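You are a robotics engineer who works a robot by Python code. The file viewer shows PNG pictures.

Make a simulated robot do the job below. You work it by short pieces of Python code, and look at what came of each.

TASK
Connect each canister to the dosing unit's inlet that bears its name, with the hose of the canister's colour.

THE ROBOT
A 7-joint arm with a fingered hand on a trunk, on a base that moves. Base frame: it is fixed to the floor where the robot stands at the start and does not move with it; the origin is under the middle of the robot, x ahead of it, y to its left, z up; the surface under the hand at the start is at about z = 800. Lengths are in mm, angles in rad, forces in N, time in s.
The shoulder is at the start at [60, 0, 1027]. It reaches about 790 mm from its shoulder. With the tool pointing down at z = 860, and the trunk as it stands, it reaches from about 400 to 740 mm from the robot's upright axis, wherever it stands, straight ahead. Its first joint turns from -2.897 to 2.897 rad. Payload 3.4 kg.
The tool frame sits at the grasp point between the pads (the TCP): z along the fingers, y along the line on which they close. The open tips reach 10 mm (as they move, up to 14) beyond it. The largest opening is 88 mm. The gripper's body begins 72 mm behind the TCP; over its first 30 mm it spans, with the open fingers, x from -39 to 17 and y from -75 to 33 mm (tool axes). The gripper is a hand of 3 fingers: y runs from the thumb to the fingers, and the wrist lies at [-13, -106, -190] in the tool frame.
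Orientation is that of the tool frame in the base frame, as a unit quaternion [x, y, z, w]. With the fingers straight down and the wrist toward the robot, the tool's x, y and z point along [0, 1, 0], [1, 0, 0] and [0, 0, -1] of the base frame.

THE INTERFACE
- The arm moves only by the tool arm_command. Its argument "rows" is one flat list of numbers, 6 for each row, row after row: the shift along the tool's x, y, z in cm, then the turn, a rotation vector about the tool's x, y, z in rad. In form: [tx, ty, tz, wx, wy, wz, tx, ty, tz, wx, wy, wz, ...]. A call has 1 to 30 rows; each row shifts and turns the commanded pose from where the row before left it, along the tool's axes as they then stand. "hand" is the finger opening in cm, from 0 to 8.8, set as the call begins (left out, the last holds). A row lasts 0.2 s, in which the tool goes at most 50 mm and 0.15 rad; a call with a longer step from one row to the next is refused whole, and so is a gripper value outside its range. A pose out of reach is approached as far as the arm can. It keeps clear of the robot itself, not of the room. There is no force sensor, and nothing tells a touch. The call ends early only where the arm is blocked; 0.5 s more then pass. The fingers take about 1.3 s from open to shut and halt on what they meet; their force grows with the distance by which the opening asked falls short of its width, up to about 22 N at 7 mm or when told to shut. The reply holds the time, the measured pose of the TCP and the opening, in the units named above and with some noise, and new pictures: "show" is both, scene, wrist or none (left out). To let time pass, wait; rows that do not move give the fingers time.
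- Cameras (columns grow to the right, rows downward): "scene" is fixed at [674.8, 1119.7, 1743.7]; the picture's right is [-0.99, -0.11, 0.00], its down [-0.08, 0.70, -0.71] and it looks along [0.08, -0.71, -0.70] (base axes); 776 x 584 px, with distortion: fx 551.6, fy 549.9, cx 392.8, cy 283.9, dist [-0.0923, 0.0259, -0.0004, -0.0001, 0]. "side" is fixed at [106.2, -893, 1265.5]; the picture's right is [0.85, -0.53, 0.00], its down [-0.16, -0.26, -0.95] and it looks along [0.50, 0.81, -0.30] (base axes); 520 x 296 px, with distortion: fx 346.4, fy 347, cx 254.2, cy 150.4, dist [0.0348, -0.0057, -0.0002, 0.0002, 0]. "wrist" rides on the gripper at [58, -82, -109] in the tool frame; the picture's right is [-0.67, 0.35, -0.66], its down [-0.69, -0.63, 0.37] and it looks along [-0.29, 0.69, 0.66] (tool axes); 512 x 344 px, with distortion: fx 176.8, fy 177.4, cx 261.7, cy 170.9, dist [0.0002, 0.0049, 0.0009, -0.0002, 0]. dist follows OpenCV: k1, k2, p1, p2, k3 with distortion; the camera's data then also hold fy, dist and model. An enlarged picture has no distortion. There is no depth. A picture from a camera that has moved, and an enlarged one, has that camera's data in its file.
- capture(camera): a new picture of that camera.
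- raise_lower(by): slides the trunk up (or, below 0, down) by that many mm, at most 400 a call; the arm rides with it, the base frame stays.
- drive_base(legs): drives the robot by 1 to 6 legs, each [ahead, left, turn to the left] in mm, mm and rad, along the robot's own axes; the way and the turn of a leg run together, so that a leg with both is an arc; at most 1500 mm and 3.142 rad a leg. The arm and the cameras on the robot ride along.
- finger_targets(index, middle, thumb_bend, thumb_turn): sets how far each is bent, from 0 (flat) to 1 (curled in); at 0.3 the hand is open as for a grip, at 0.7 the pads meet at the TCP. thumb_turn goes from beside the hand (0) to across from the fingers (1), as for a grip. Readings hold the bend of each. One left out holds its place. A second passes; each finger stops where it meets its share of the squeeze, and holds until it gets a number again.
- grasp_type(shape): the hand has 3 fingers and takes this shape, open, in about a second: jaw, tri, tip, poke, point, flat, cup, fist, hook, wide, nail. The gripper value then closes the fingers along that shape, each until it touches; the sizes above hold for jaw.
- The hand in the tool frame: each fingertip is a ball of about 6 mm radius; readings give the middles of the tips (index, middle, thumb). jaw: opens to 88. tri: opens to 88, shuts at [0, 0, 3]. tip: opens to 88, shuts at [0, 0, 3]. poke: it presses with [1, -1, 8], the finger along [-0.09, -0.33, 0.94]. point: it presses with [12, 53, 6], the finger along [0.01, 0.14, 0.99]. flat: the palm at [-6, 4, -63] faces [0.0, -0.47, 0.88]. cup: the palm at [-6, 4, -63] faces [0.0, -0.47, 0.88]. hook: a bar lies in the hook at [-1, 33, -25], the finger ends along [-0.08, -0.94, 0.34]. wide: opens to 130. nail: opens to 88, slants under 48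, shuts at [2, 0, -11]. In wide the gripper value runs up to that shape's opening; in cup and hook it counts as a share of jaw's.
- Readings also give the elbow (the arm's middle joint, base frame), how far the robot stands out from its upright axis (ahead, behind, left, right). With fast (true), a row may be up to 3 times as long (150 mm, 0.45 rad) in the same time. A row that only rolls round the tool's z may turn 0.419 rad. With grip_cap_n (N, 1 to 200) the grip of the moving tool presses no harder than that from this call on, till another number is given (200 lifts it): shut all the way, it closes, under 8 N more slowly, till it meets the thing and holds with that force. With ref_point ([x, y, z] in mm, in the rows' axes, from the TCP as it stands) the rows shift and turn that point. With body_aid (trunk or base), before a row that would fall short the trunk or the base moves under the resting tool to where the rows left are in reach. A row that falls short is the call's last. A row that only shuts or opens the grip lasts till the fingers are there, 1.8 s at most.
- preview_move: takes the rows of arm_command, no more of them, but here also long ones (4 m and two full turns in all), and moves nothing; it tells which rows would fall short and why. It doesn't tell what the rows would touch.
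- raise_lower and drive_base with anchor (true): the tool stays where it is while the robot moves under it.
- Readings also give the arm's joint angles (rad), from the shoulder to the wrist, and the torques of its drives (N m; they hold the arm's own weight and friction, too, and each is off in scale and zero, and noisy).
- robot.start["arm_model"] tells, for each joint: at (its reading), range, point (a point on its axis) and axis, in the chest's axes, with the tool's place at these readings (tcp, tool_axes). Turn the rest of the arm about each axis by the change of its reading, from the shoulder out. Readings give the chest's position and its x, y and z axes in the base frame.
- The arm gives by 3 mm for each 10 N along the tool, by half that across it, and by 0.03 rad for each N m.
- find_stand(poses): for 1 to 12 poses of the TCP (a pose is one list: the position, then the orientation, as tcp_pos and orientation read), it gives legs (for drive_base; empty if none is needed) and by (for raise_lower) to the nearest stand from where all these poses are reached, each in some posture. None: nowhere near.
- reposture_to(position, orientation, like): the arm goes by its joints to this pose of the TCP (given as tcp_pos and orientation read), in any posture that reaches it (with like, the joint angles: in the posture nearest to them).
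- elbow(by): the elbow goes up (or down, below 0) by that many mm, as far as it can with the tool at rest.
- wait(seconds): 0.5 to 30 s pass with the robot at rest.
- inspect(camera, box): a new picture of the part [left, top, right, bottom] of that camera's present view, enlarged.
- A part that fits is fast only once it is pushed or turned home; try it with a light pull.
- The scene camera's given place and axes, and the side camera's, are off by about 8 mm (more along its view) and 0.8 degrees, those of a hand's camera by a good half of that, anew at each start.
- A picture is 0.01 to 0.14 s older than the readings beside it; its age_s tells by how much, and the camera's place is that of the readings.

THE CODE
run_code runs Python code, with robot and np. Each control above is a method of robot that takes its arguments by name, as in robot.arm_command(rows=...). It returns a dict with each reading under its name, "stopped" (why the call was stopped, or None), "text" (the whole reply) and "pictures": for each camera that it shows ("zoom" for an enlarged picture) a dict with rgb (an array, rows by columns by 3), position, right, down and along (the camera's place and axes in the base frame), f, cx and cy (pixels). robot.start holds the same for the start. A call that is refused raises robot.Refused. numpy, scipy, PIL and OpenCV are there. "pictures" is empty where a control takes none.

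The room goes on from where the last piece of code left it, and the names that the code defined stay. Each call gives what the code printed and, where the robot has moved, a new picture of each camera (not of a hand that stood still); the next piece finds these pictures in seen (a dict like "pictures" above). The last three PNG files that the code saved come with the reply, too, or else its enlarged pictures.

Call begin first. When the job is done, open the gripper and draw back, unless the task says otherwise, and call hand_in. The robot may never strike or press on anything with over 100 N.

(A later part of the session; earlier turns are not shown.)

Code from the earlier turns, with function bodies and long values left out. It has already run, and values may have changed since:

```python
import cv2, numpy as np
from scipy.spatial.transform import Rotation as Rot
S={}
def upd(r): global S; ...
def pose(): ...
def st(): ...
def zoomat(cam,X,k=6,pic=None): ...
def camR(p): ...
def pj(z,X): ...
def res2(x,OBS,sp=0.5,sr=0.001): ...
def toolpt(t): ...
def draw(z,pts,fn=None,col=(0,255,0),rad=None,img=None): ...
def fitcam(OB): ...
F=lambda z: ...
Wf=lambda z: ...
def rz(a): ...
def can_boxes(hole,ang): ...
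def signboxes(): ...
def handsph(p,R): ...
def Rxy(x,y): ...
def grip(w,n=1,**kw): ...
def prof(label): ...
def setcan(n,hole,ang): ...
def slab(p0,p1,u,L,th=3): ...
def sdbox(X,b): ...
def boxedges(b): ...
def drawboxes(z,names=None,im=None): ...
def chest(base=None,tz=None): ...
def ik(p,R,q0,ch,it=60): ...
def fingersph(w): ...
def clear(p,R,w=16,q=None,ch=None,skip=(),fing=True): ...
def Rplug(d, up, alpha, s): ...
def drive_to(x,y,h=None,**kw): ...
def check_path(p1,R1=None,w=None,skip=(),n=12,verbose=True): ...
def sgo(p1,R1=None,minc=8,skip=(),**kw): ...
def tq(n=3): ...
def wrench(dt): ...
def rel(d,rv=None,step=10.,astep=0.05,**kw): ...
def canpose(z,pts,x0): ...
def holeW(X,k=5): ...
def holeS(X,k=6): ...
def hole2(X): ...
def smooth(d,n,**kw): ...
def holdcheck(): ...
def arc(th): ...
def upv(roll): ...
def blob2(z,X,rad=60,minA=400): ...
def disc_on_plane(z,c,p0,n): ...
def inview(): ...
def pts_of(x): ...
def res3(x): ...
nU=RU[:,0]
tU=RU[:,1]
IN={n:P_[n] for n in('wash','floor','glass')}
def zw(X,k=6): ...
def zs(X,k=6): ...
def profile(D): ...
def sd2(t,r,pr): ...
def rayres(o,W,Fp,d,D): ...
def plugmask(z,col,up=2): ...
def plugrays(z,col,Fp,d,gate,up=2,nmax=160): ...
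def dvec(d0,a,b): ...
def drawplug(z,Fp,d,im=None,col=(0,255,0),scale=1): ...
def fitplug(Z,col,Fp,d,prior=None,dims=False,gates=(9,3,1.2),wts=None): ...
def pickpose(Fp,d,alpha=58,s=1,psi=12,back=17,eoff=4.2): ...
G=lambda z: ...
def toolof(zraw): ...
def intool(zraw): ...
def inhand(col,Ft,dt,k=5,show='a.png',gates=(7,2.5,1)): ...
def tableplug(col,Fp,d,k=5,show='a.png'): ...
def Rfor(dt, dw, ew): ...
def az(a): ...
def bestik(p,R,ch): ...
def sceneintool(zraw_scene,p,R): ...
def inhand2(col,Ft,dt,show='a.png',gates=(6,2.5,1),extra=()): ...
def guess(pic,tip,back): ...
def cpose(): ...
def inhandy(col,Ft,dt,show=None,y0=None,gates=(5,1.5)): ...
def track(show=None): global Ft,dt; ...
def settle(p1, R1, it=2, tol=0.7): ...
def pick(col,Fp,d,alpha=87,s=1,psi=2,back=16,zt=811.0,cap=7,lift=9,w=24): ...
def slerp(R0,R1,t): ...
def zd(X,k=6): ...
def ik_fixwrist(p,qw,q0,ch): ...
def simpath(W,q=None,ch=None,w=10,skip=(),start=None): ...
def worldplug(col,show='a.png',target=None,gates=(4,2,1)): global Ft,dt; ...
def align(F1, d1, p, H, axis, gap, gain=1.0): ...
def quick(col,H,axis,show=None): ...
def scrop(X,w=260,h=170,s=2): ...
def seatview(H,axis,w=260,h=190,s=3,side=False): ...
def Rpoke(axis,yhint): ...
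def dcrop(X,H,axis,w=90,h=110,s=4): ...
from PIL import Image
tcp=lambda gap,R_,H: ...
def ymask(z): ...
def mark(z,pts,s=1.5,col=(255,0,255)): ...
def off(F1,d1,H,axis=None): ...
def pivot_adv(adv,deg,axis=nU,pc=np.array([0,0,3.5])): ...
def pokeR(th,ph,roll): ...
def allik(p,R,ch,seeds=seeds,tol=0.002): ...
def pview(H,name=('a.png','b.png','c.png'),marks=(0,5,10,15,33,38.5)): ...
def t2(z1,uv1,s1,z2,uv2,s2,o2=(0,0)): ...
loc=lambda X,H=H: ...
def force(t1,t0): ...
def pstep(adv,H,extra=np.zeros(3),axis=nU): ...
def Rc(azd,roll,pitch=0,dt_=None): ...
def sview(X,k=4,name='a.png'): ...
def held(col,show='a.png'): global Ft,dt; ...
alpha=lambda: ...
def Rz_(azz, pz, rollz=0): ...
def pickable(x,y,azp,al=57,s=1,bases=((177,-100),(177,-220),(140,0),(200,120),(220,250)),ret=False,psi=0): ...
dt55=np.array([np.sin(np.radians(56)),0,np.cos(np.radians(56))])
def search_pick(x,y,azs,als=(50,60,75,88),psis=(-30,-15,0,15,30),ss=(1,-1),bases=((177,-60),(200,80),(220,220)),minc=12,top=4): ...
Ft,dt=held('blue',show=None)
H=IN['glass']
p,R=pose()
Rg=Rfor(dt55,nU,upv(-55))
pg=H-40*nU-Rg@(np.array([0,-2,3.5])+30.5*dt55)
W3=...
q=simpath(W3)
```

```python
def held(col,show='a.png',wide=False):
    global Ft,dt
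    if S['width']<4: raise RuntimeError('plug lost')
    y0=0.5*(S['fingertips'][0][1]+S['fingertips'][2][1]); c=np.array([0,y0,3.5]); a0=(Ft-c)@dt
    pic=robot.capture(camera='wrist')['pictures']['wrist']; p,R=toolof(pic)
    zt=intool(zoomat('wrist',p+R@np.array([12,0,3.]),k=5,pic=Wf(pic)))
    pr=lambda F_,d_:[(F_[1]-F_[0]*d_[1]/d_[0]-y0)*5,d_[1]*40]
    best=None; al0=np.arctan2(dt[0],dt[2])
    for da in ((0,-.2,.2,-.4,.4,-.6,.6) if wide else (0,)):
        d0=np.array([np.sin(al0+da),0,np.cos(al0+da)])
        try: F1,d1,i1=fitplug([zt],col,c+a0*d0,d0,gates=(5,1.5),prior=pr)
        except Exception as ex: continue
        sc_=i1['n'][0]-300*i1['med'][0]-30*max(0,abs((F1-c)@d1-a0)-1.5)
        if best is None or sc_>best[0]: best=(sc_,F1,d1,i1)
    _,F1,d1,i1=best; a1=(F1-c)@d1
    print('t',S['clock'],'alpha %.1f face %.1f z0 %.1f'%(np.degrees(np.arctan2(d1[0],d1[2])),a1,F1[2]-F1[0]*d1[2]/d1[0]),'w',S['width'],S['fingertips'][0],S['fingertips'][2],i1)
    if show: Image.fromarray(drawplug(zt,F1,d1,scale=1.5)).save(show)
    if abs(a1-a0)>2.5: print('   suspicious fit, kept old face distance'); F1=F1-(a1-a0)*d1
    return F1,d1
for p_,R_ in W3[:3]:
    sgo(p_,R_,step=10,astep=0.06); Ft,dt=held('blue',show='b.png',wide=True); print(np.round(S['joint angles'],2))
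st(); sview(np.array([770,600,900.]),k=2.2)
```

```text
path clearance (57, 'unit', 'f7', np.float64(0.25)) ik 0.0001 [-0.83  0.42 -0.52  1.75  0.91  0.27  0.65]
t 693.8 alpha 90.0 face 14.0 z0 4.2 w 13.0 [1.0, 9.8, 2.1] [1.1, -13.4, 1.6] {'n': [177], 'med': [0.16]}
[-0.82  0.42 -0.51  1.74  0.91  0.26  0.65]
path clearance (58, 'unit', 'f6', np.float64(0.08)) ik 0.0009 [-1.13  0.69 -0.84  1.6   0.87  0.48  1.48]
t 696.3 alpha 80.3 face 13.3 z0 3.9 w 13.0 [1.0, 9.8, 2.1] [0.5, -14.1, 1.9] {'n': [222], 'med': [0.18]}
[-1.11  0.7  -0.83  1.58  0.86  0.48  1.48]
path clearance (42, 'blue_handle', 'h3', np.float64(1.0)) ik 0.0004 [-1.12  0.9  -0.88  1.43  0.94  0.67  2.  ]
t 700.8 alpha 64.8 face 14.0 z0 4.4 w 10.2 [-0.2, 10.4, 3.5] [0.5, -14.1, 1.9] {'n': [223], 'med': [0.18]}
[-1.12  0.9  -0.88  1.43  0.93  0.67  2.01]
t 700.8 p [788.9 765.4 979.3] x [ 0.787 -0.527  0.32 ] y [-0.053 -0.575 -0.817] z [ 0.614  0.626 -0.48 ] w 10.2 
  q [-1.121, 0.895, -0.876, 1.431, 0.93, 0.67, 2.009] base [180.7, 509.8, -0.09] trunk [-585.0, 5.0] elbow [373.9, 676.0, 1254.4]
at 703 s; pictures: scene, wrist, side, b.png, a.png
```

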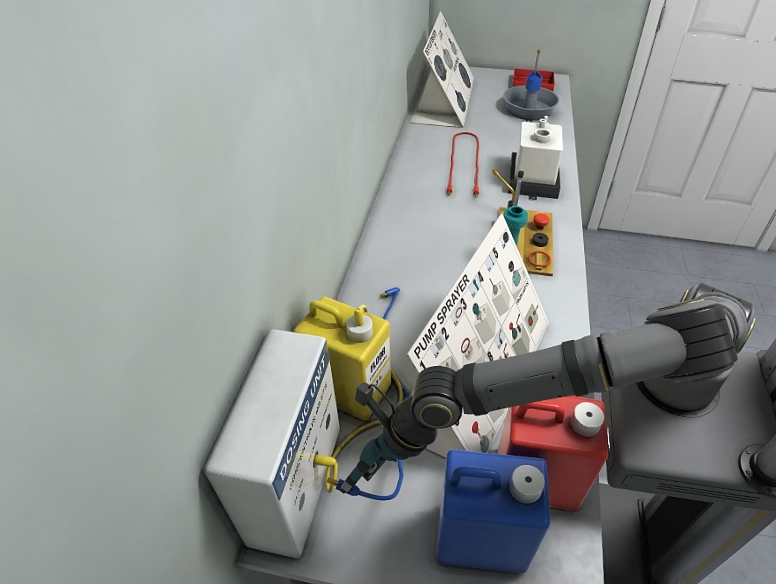

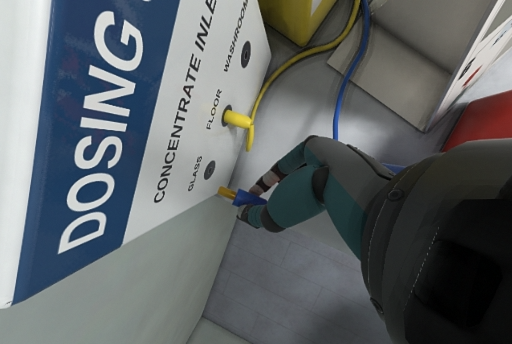

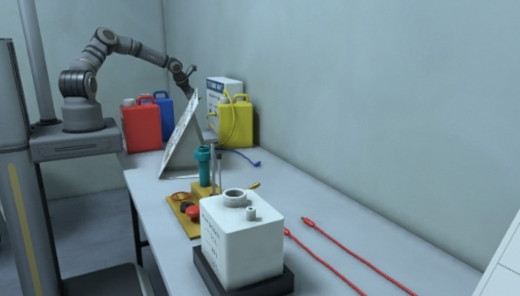

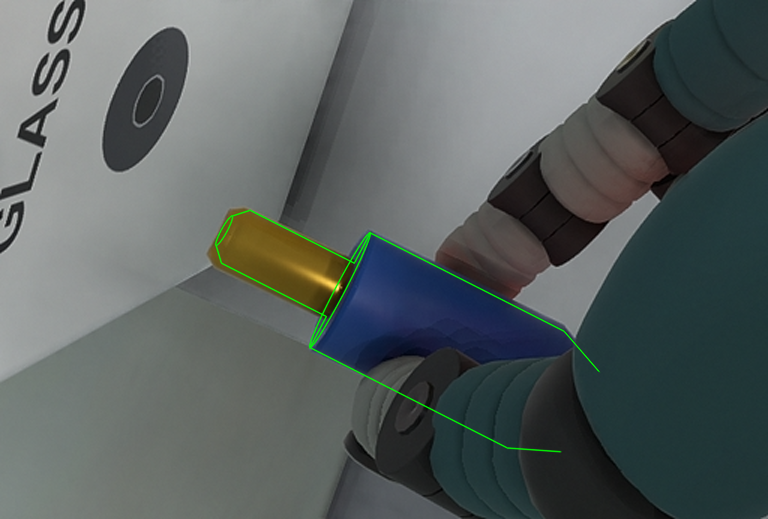

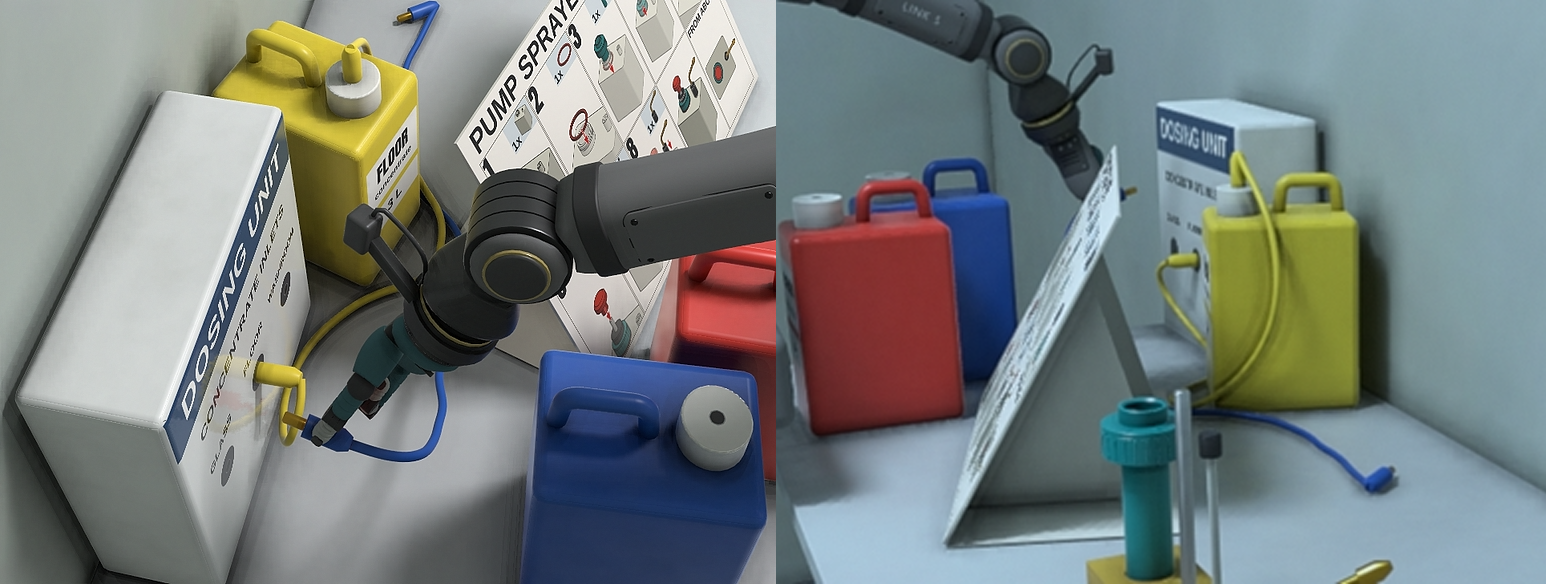

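```python
pg2=pg+15*nU
sgo(pg2,Rg,step=8); upd(robot.wait(seconds=2)); Ft,dt=held('blue',show=None,wide=True)
F1,d1,p,R=worldplug('blue',target=H); off(F1,d1,H); print('alpha',alpha())
sview(np.array([770,600,900.]),k=2.2,name='b.png')
```

```text
path clearance (23, 'blue_handle', 'h5', np.float64(1.0)) ik 0.0003 [-1.01  1.07 -0.76  1.31  1.02  0.58  1.96]
t 710.1 alpha 55.5 face 15.5 z0 4.1 w 9.9 [-0.1, 9.7, 4.3] [1.3, -15.0, 3.2] {'n': [213], 'med': [0.18]}
plug face [824.873 769.485 909.884] dir [ 0.972 -0.129  0.197] tip [840.326 767.434 913.016] | tool [12.24  -3.287 11.908] [ 0.895 -0.135  0.426] {'n': [192, 151], 'med': [0.12, 0.11]}
tip: depth -26.1 lat -2.8 up 4.2 | dir lat -0.043 up 0.197
alpha 64.52654297951617
at 710 s; pictures: scene, wrist, side, a.png, b.png
```

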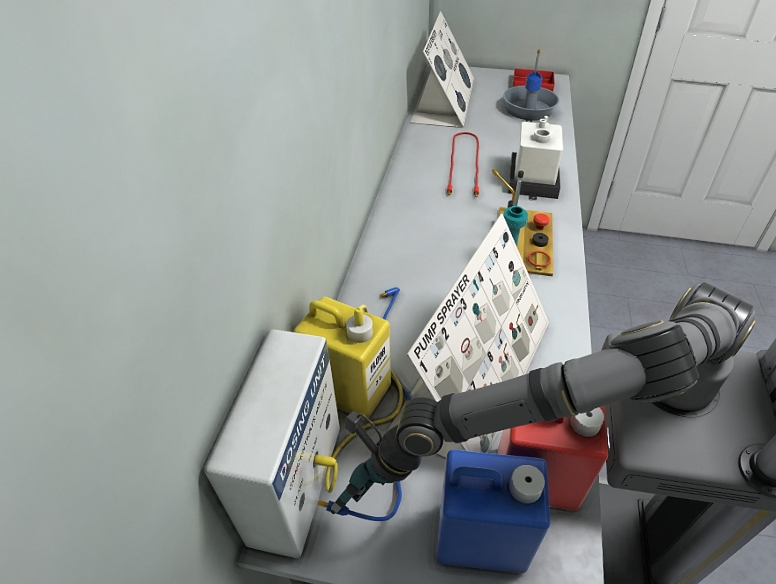

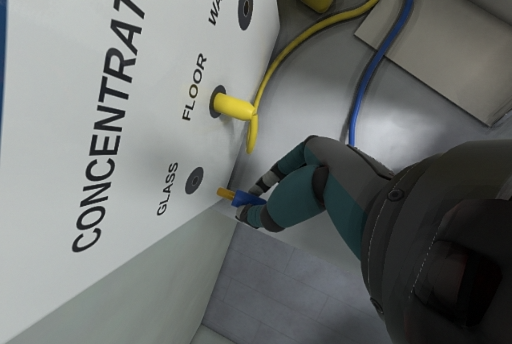

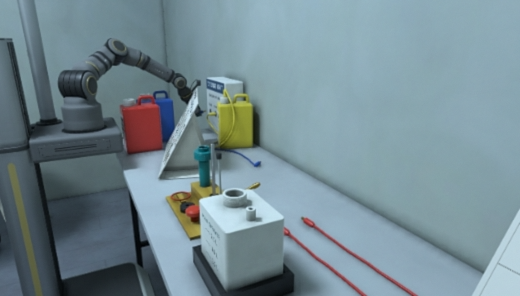

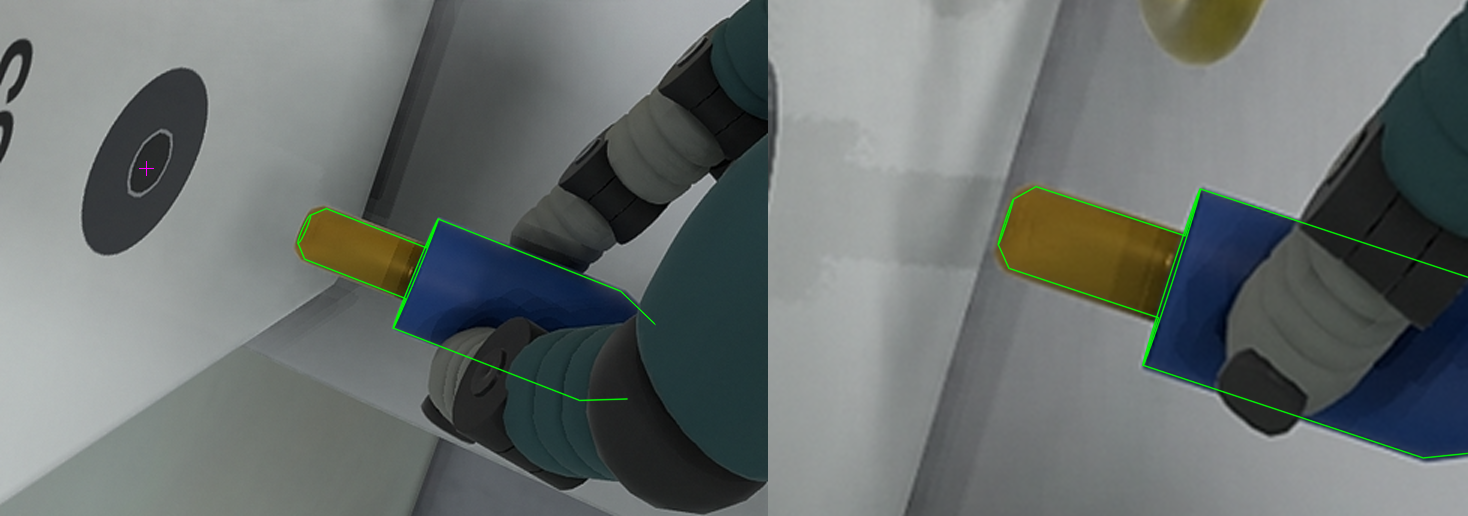

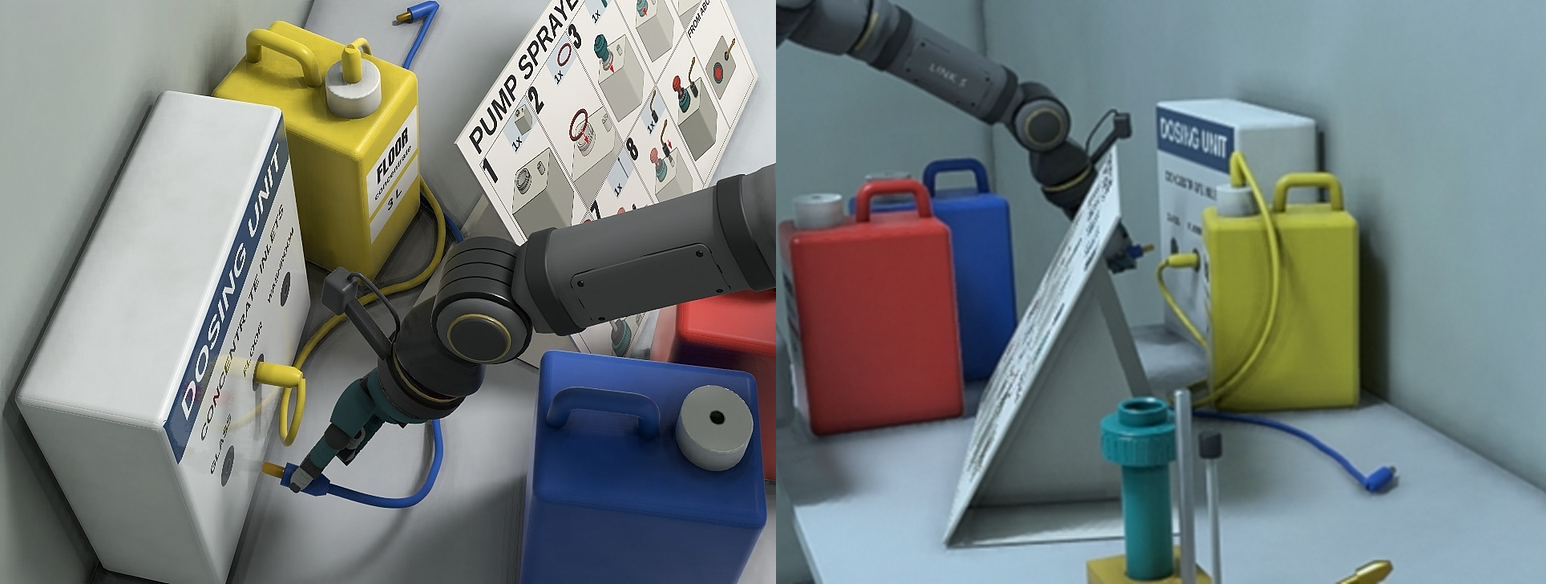

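```python
for g in (0,0.3,0.5,0.75,1.0):
    rv=np.cross(d1,nU)*g; Rn=Rot.from_rotvec(rv).as_matrix()@R
    out=[]
    for dep in (0,5,10):
        pn=H+dep*nU-Rn@(Ft+15.9*dt); q,e=ik(pn,Rn,S['joint angles'],chest()); out.append(clear(pn,Rn,w=10,q=q)[0])
    print(g,out,np.round(q,2))
upd(robot.wait(seconds=2)); F1,d1,p,R=worldplug('blue',target=H,show=None); off(F1,d1,H); print('alpha',alpha())
```

```text
0 [(10, 'yplug2', 'f9'), (5, 'yplug2', 'f9'), (2, 'yplug2', 'f9')] [-0.9   1.19 -0.76  1.09  1.    0.65  2.03]
0.3 [(9, 'yplug2', 'f9'), (4, 'yplug2', 'f9'), (1, 'yplug2', 'f9')] [-0.86  1.21 -0.77  1.01  0.98  0.75  2.05]
0.5 [(8, 'unit', 'h7'), (3, 'unit', 'h7'), (-2, 'unit', 'h7')] [-0.83  1.22 -0.77  0.95  0.97  0.82  2.07]
0.75 [(0, 'unit', 'h7'), (-5, 'unit', 'h7'), (-10, 'unit', 'h7')] [-0.79  1.25 -0.77  0.87  0.96  0.91  2.1 ]
1.0 [(-9, 'unit', 'h7'), (-14, 'unit', 'h7'), (-19, 'unit', 'h7')] [-0.74  1.28 -0.77  0.76  0.94  1.    2.13]
plug face [824.459 769.451 910.144] dir [ 0.969 -0.121  0.217] tip [839.861 767.534 913.597] | tool [12.022 -3.462 11.507] [ 0.894 -0.156  0.42 ] {'n': [194, 150], 'med': [0.13, 0.12]}
tip: depth -26.6 lat -2.7 up 4.8 | dir lat -0.035 up 0.217
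alpha 64.84156972925221
at 712 s; pictures: scene, wrist, side, 1469_zoom.png, 1470_zoom.png
```

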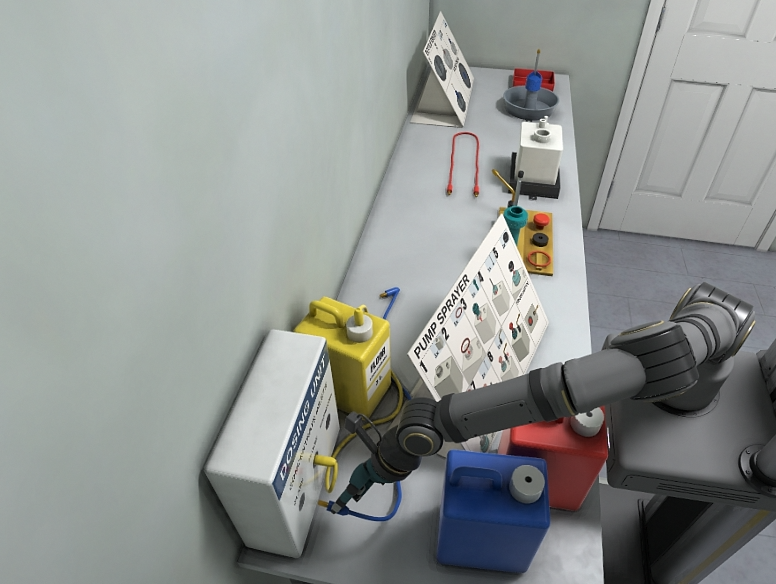

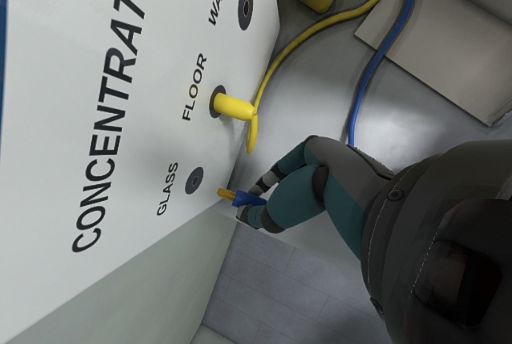

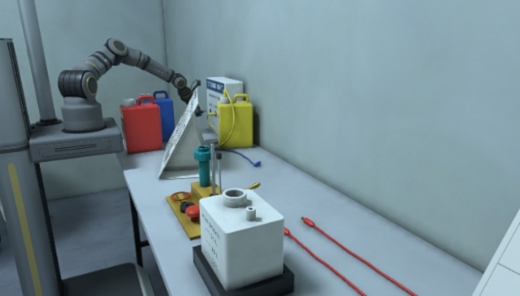

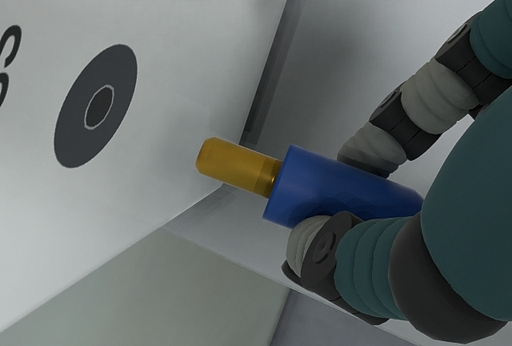

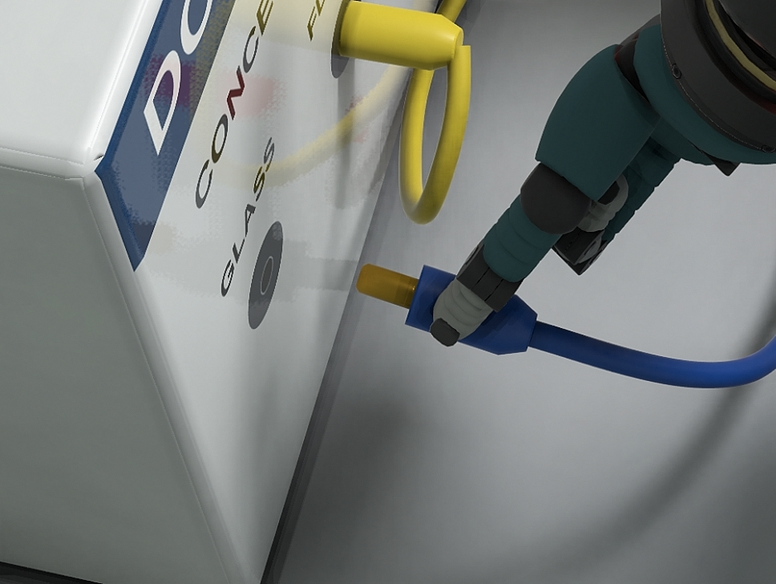

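```python
Rg=Rfor(np.array([np.sin(np.radians(57)),0,np.cos(np.radians(57))]),nU,upv(-47))
pn=H-12*nU-Rg@(Ft+15.9*dt); sgo(pn,Rg,step=4,astep=0.03)
F1,d1,p,R=worldplug('blue',target=H,show=None); off(F1,d1,H)
align(F1,d1,p,H,nU,3.0,gain=0.0)
F1,d1,p,R=worldplug('blue',target=H); off(F1,d1,H); print('alpha',alpha(),S['width'],S['fingertips']); print(clear(*pose(),w=10,q=np.array(S['joint angles'])))
z3=zd(H-10*nU,k=6); Image.fromarray(mark(z3,[H],4)[292:892,640:1440]).save('c.png')
```

```text
path clearance (19, 'yplug2', 'f6', np.float64(1.0)) ik 0.0003 [-1.01  1.19 -0.87  1.13  0.89  0.72  2.12]
plug face [838.257 770.481 907.023] dir [ 0.972 -0.104  0.212] tip [853.706 768.829 910.399] | tool [12.518 -4.29   9.833] [ 0.904 -0.147  0.401] {'n': [193, 146], 'med': [0.12, 0.13]}
tip: depth -12.9 lat -0.2 up 1.6 | dir lat -0.018 up 0.212
plug face [849.745 769.469 904.826] dir [ 0.973 -0.104  0.204] tip [865.224 767.822 908.068] | tool [12.7   -4.558  9.485] [ 0.902 -0.14   0.408] {'n': [197, 127], 'med': [0.11, 0.13]}
tip: depth -1.4 lat -0.2 up -0.7 | dir lat -0.017 up 0.204
alpha 65.69035697695789 10.9 [[-0.1, 9.7, 4.3], [-6.6, -3.1, -46.3], [1.0, -14.1, 1.7]]
[(10, 'yplug2', 'f9'), (21, 'unit', 'f0'), (28, 'blue_handle', 'fore0.8')]
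at 715 s; pictures: scene, wrist, side, a.png, c.png
```

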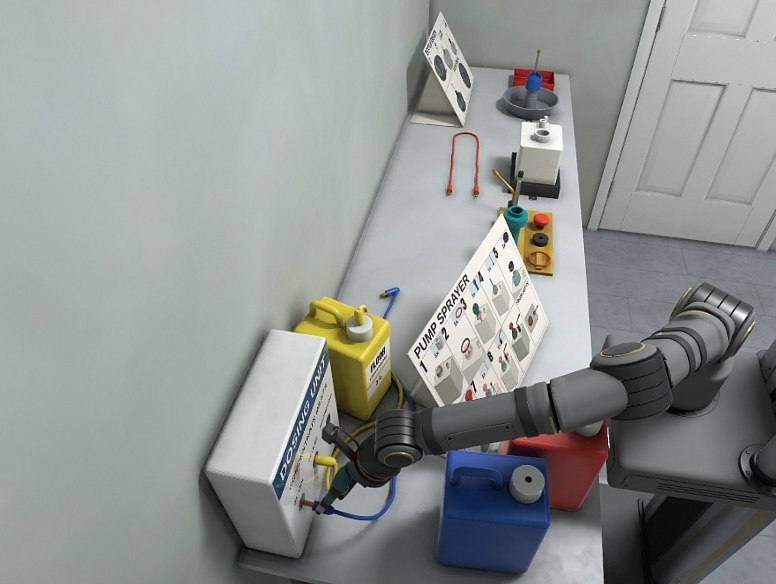

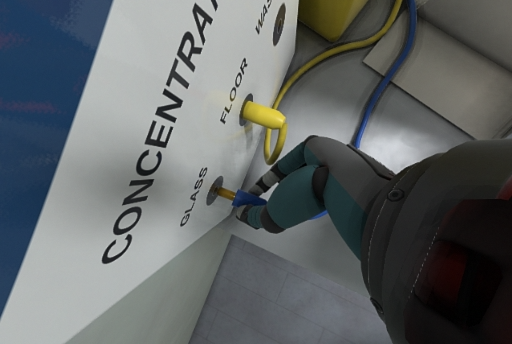

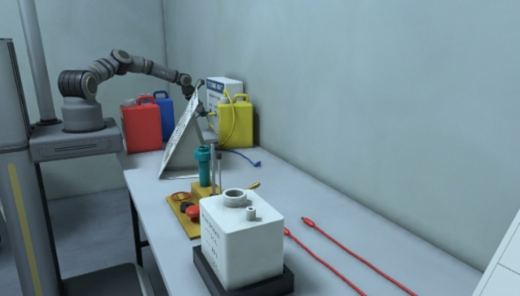

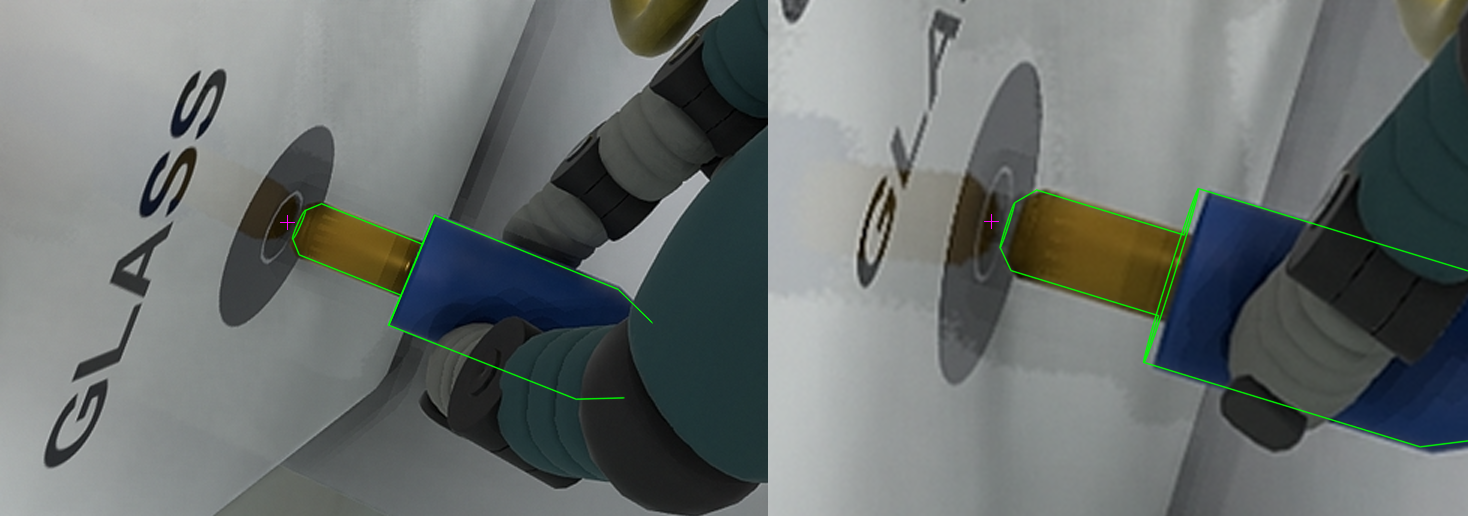

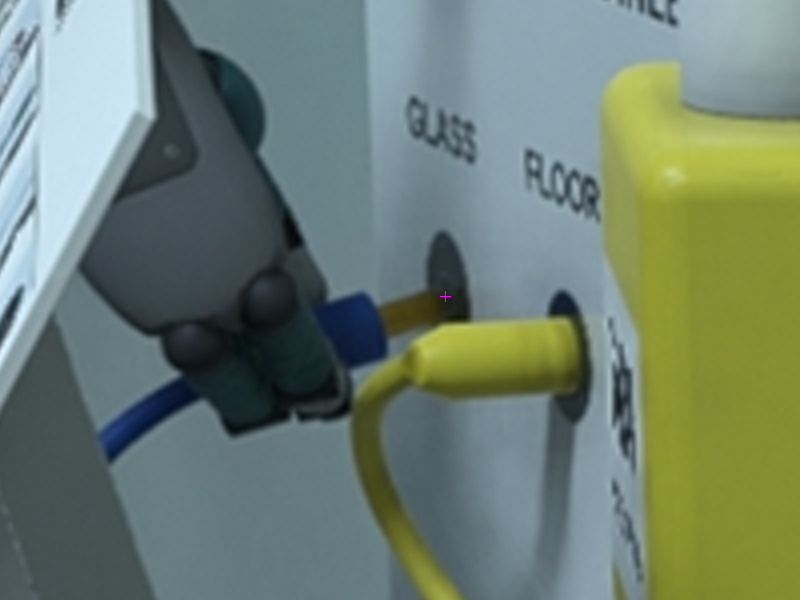

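```python
t0=list(S['joint torques'])
def istep(adv,extra=(0,0,0),col='blue'):
    rel(adv*nU+np.array(extra,float),step=2); f,_=force(S['joint torques'],t0); p,R=cpose()
    pc=p+R@np.array([0,0.5*(S['fingertips'][0][1]+S['fingertips'][2][1]),3.5])
    print('pinch',loc(pc,H),'w',S['width'],S['fingertips'][0],S['fingertips'][2],'force',np.round([f@nU,f@tU,f[2]],1))
    a=mark(zs(H-20*nU),[H],1.2)[230:470,300:640]; b=mark(zd(H-20*nU),[H],3)[324:564,630:930]
    return np.hstack([a,b])
def showims(ims,name='a.png'):
    while len(ims)%2: ims.append(ims[-1]*0)
    Image.fromarray(cv2.resize(np.vstack([np.hstack(ims[i:i+2]) for i in range(0,len(ims),2)]),None,fx=1.25,fy=1.25,interpolation=cv2.INTER_CUBIC)).save(name)
ims=[istep(3,0.5*tU+[0,0,0.9]),istep(2.5,[0,0,0.8]),istep(1,[0,0,2.5]),istep(1,[0,0,1.5])]
showims(ims)
```

```text
pinch [-29.2  -0.9  -5.6] w 10.9 [-0.1, 9.7, 4.3] [0.0, -13.9, 1.8] force [-0.6 -0.6  0.4]
pinch [-26.6   0.8  -7.2] w 10.9 [-0.1, 9.7, 4.3] [0.0, -13.9, 1.8] force [-0.4 -0.6  0.4]
pinch [-26.4   0.3  -3.7] w 10.8 [1.0, 8.8, 3.4] [1.3, -14.0, 2.5] force [ 0.8 -0.7  1.8]
pinch [-25.6   0.7  -0.6] w 10.8 [1.0, 8.8, 3.4] [1.3, -14.0, 2.5] force [3.  0.3 1.7]
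at 718 s; pictures: scene, wrist, side, a.png
```

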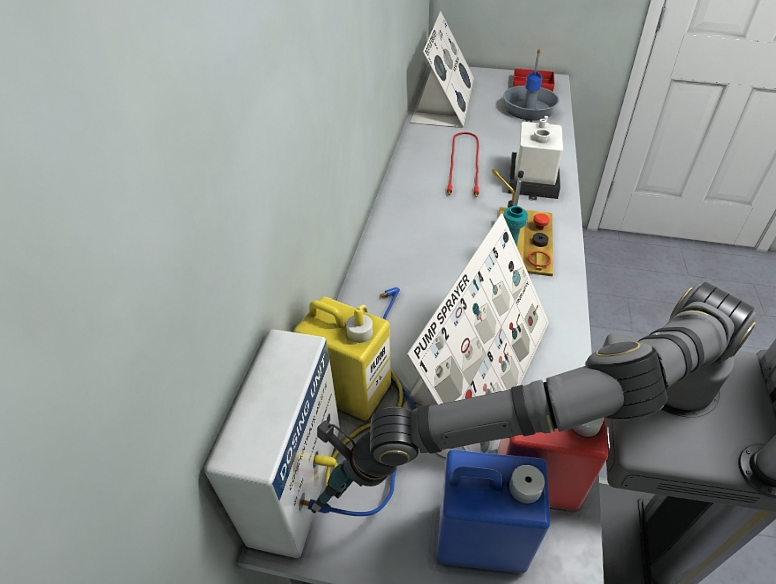

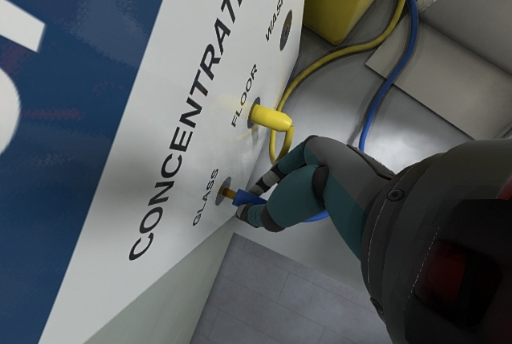

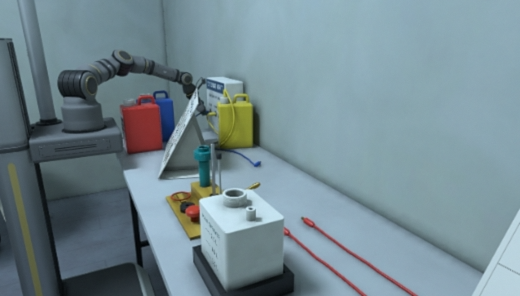

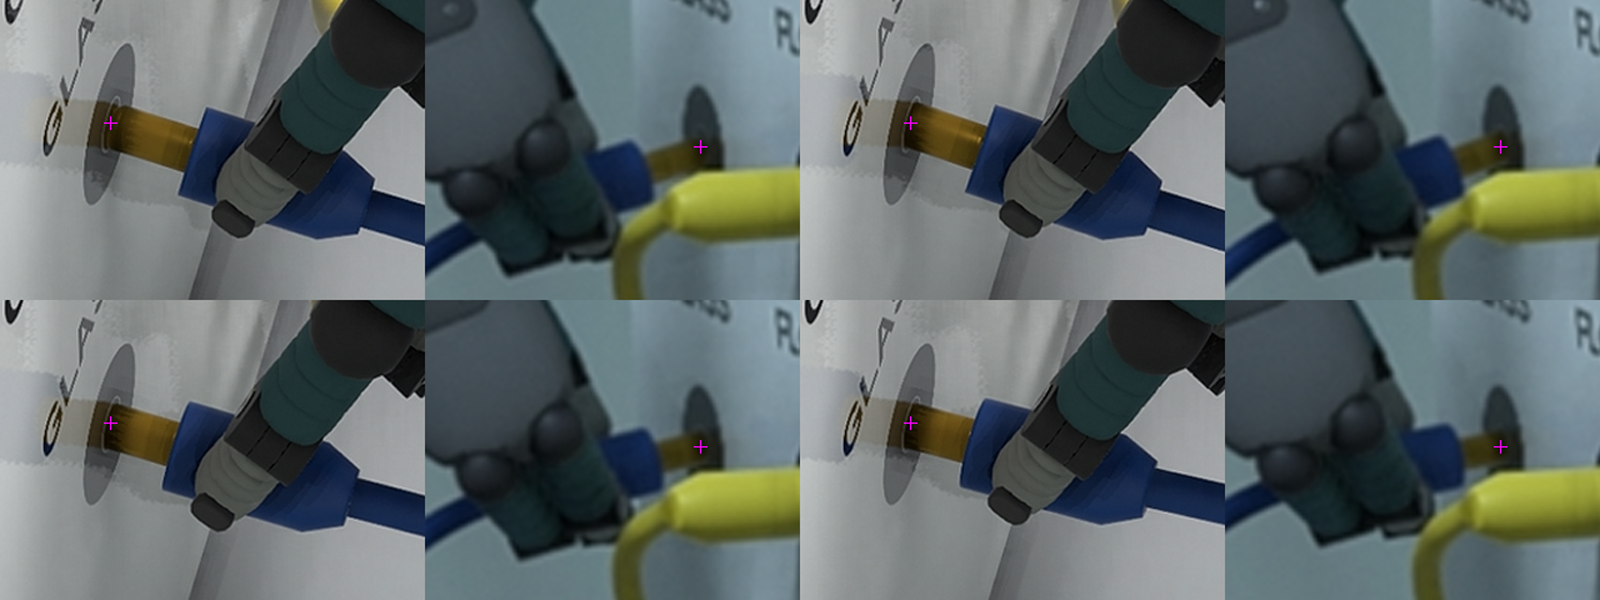

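```python
ims=[istep(2,[0,0,0.8]),istep(2),istep(2),istep(2)]
showims(ims); print(clear(*pose(),w=10,q=np.array(S['joint angles'])))
```

```text
pinch [-25.2   1.6  -0.3] w 10.9 [-0.1, 9.1, 3.7] [1.3, -14.0, 2.5] force [6.6 1.1 0.5]
pinch [-23.4  -0.8  -0. ] w 10.9 [-0.6, 9.7, 2.9] [1.6, -14.2, 2.2] force [9.  1.5 0.1]
pinch [-20.6  -0.2  -0.3] w 10.9 [-0.6, 9.7, 2.9] [1.6, -14.2, 2.2] force [6.  1.5 0.6]
pinch [-20.5   0.4   1.1] w 10.9 [-0.6, 9.7, 2.9] [1.6, -14.2, 2.2] force [7.3 1.5 0.3]
[(3, 'yplug2', 'f9'), (9, 'unit', 'f0'), (34, 'blue_handle', 'fore0.8')]
at 720 s; pictures: scene, wrist, side, a.png
```

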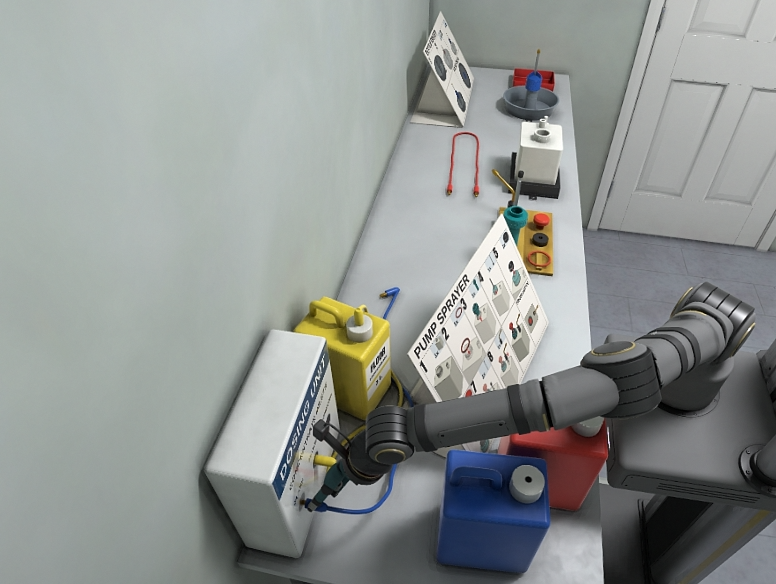

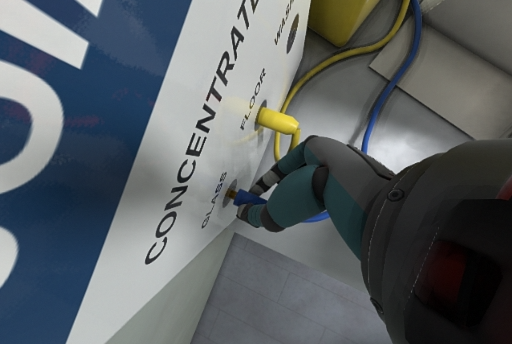

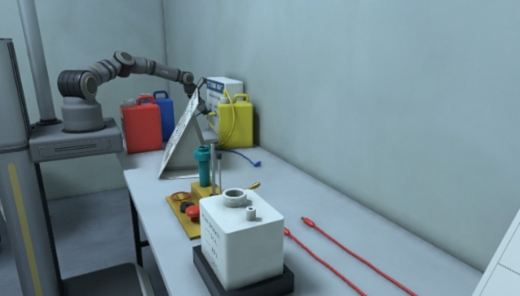

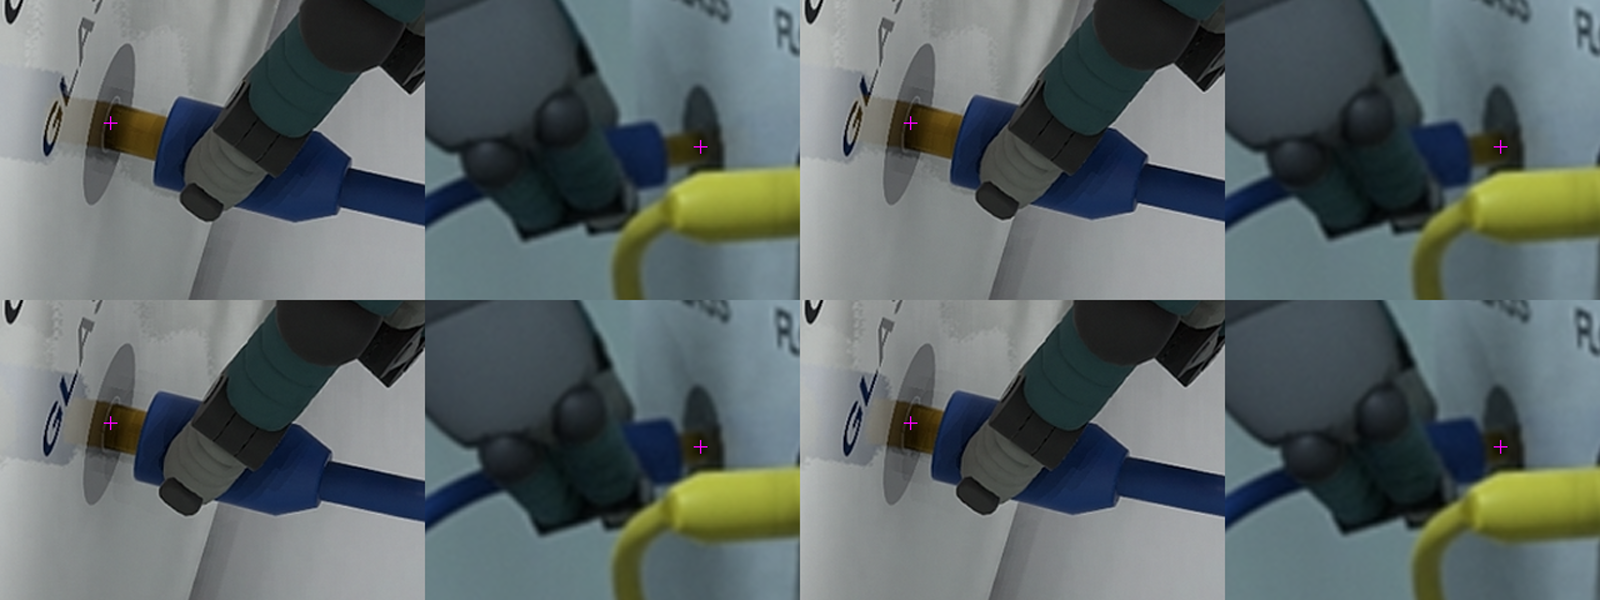

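```python
ims=[istep(2,-0.5*tU),istep(1.5)]
showims(ims); print(clear(*pose(),w=10,q=np.array(S['joint angles'])))
z1=zw(H-15*nU+[0,-25,0],k=3); Image.fromarray(mark(z1,[H],2)).save('b.png')
```

```text
pinch [-18.2  -0.5   0.2] w 10.9 [-0.6, 9.7, 2.9] [0.4, -13.5, 1.8] force [11.   1.3 -0.8]
pinch [-16.9  -1.    0.6] w 11.0 [-0.6, 9.7, 2.9] [-1.5, -11.8, 1.2] force [10.6  1.3 -0.5]
[(3, 'yplug2', 'f9'), (6, 'unit', 'f0'), (36, 'blue_handle', 'fore0.8')]
at 722 s; pictures: scene, wrist, side, a.png, b.png
```

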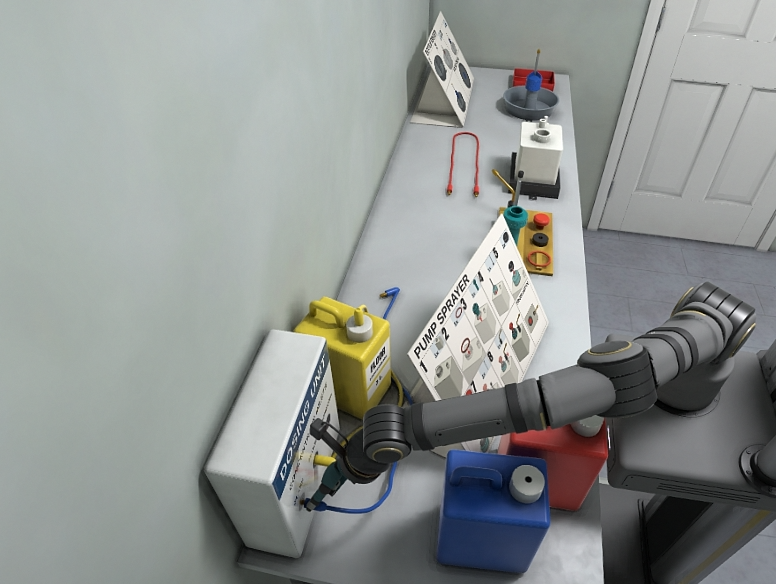

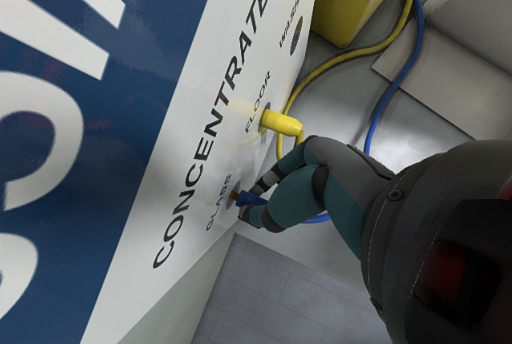

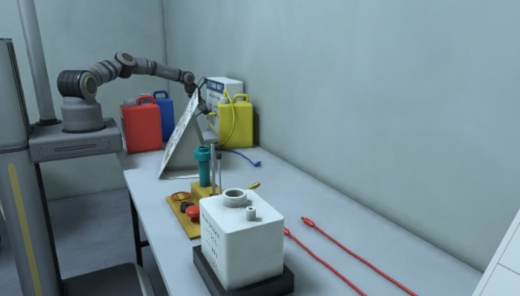

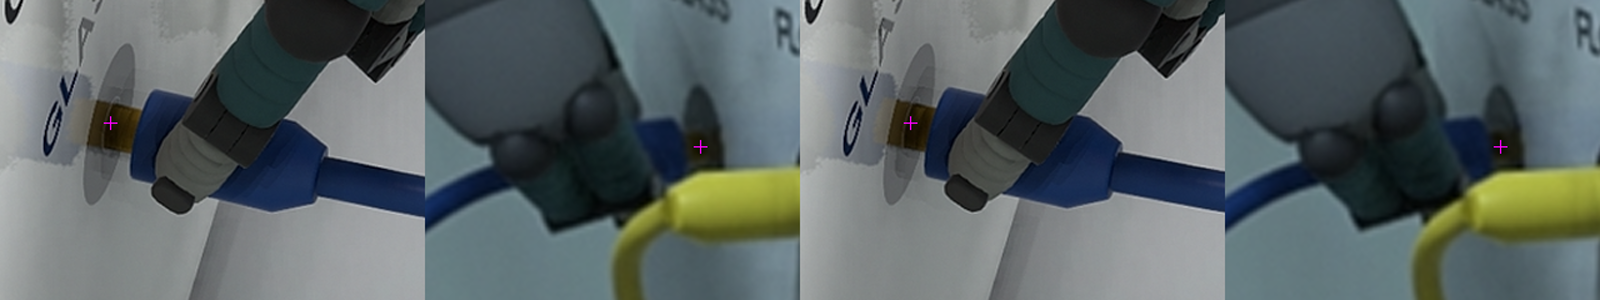

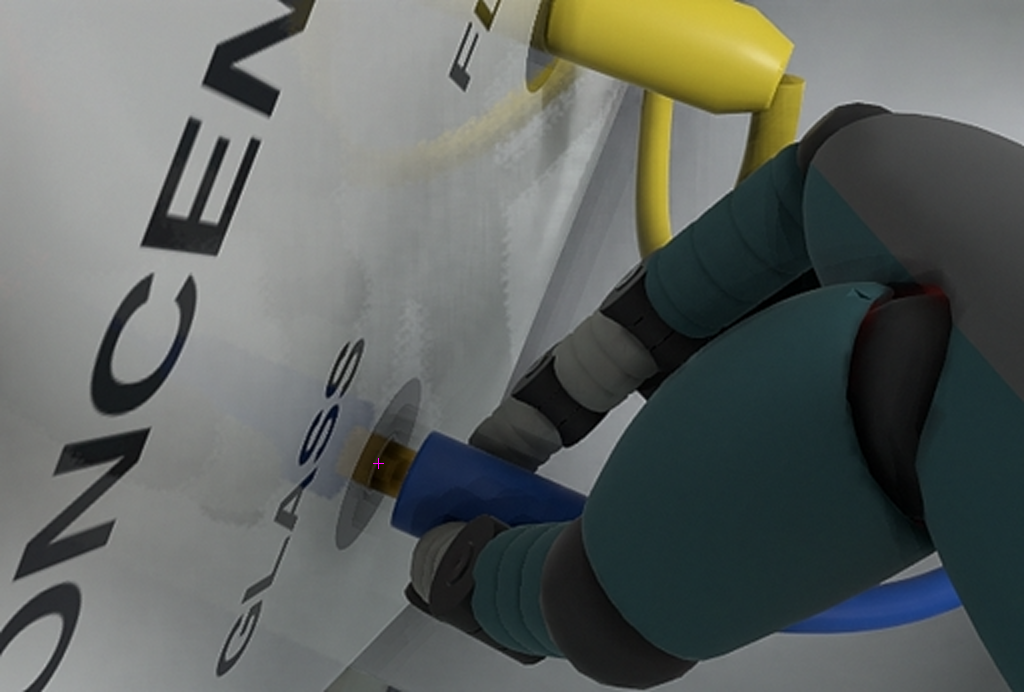

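```python
rel(-2.5*nU,step=2); grip(21,n=3); print(S['fingertips'])
p,R=cpose(); pc=p+R@np.array([0,0,3.0]); tgt=H-46*nU+[0,0,-1.5]
sgo(p+(tgt-pc),R,step=5,minc=0); p,R=cpose(); print(loc(p+R@np.array([0,0,3.0]),H),S['fingertips'])
z1=zw(H-25*nU,k=5); z2=zs(H-25*nU); z3=zd(H-25*nU)
mk=[H-k*nU for k in (0,4.7,37.4,46)]
Image.fromarray(np.hstack([mark(z1,mk,1.5)[:516],mark(z2,mk,2)[334:850,450:1150]])).save('a.png'); Image.fromarray(mark(z3,mk,4)[342:842,690:1390]).save('b.png')
```

```text
[[-0.4, 16.1, 4.0], [-7.1, -2.7, -39.9], [1.0, -17.0, 1.3]]
path clearance (1, 'yplug2', 'f9', np.float64(0.08)) ik 0.0003 [-1.03  1.18 -0.86  1.14  0.87  0.71  2.14]
[-47.9  -1.6  -0.2] [[-0.4, 16.1, 4.0], [-7.5, -4.0, -40.3], [1.0, -17.0, 1.3]]
at 726 s; pictures: scene, wrist, side, a.png, b.png
```

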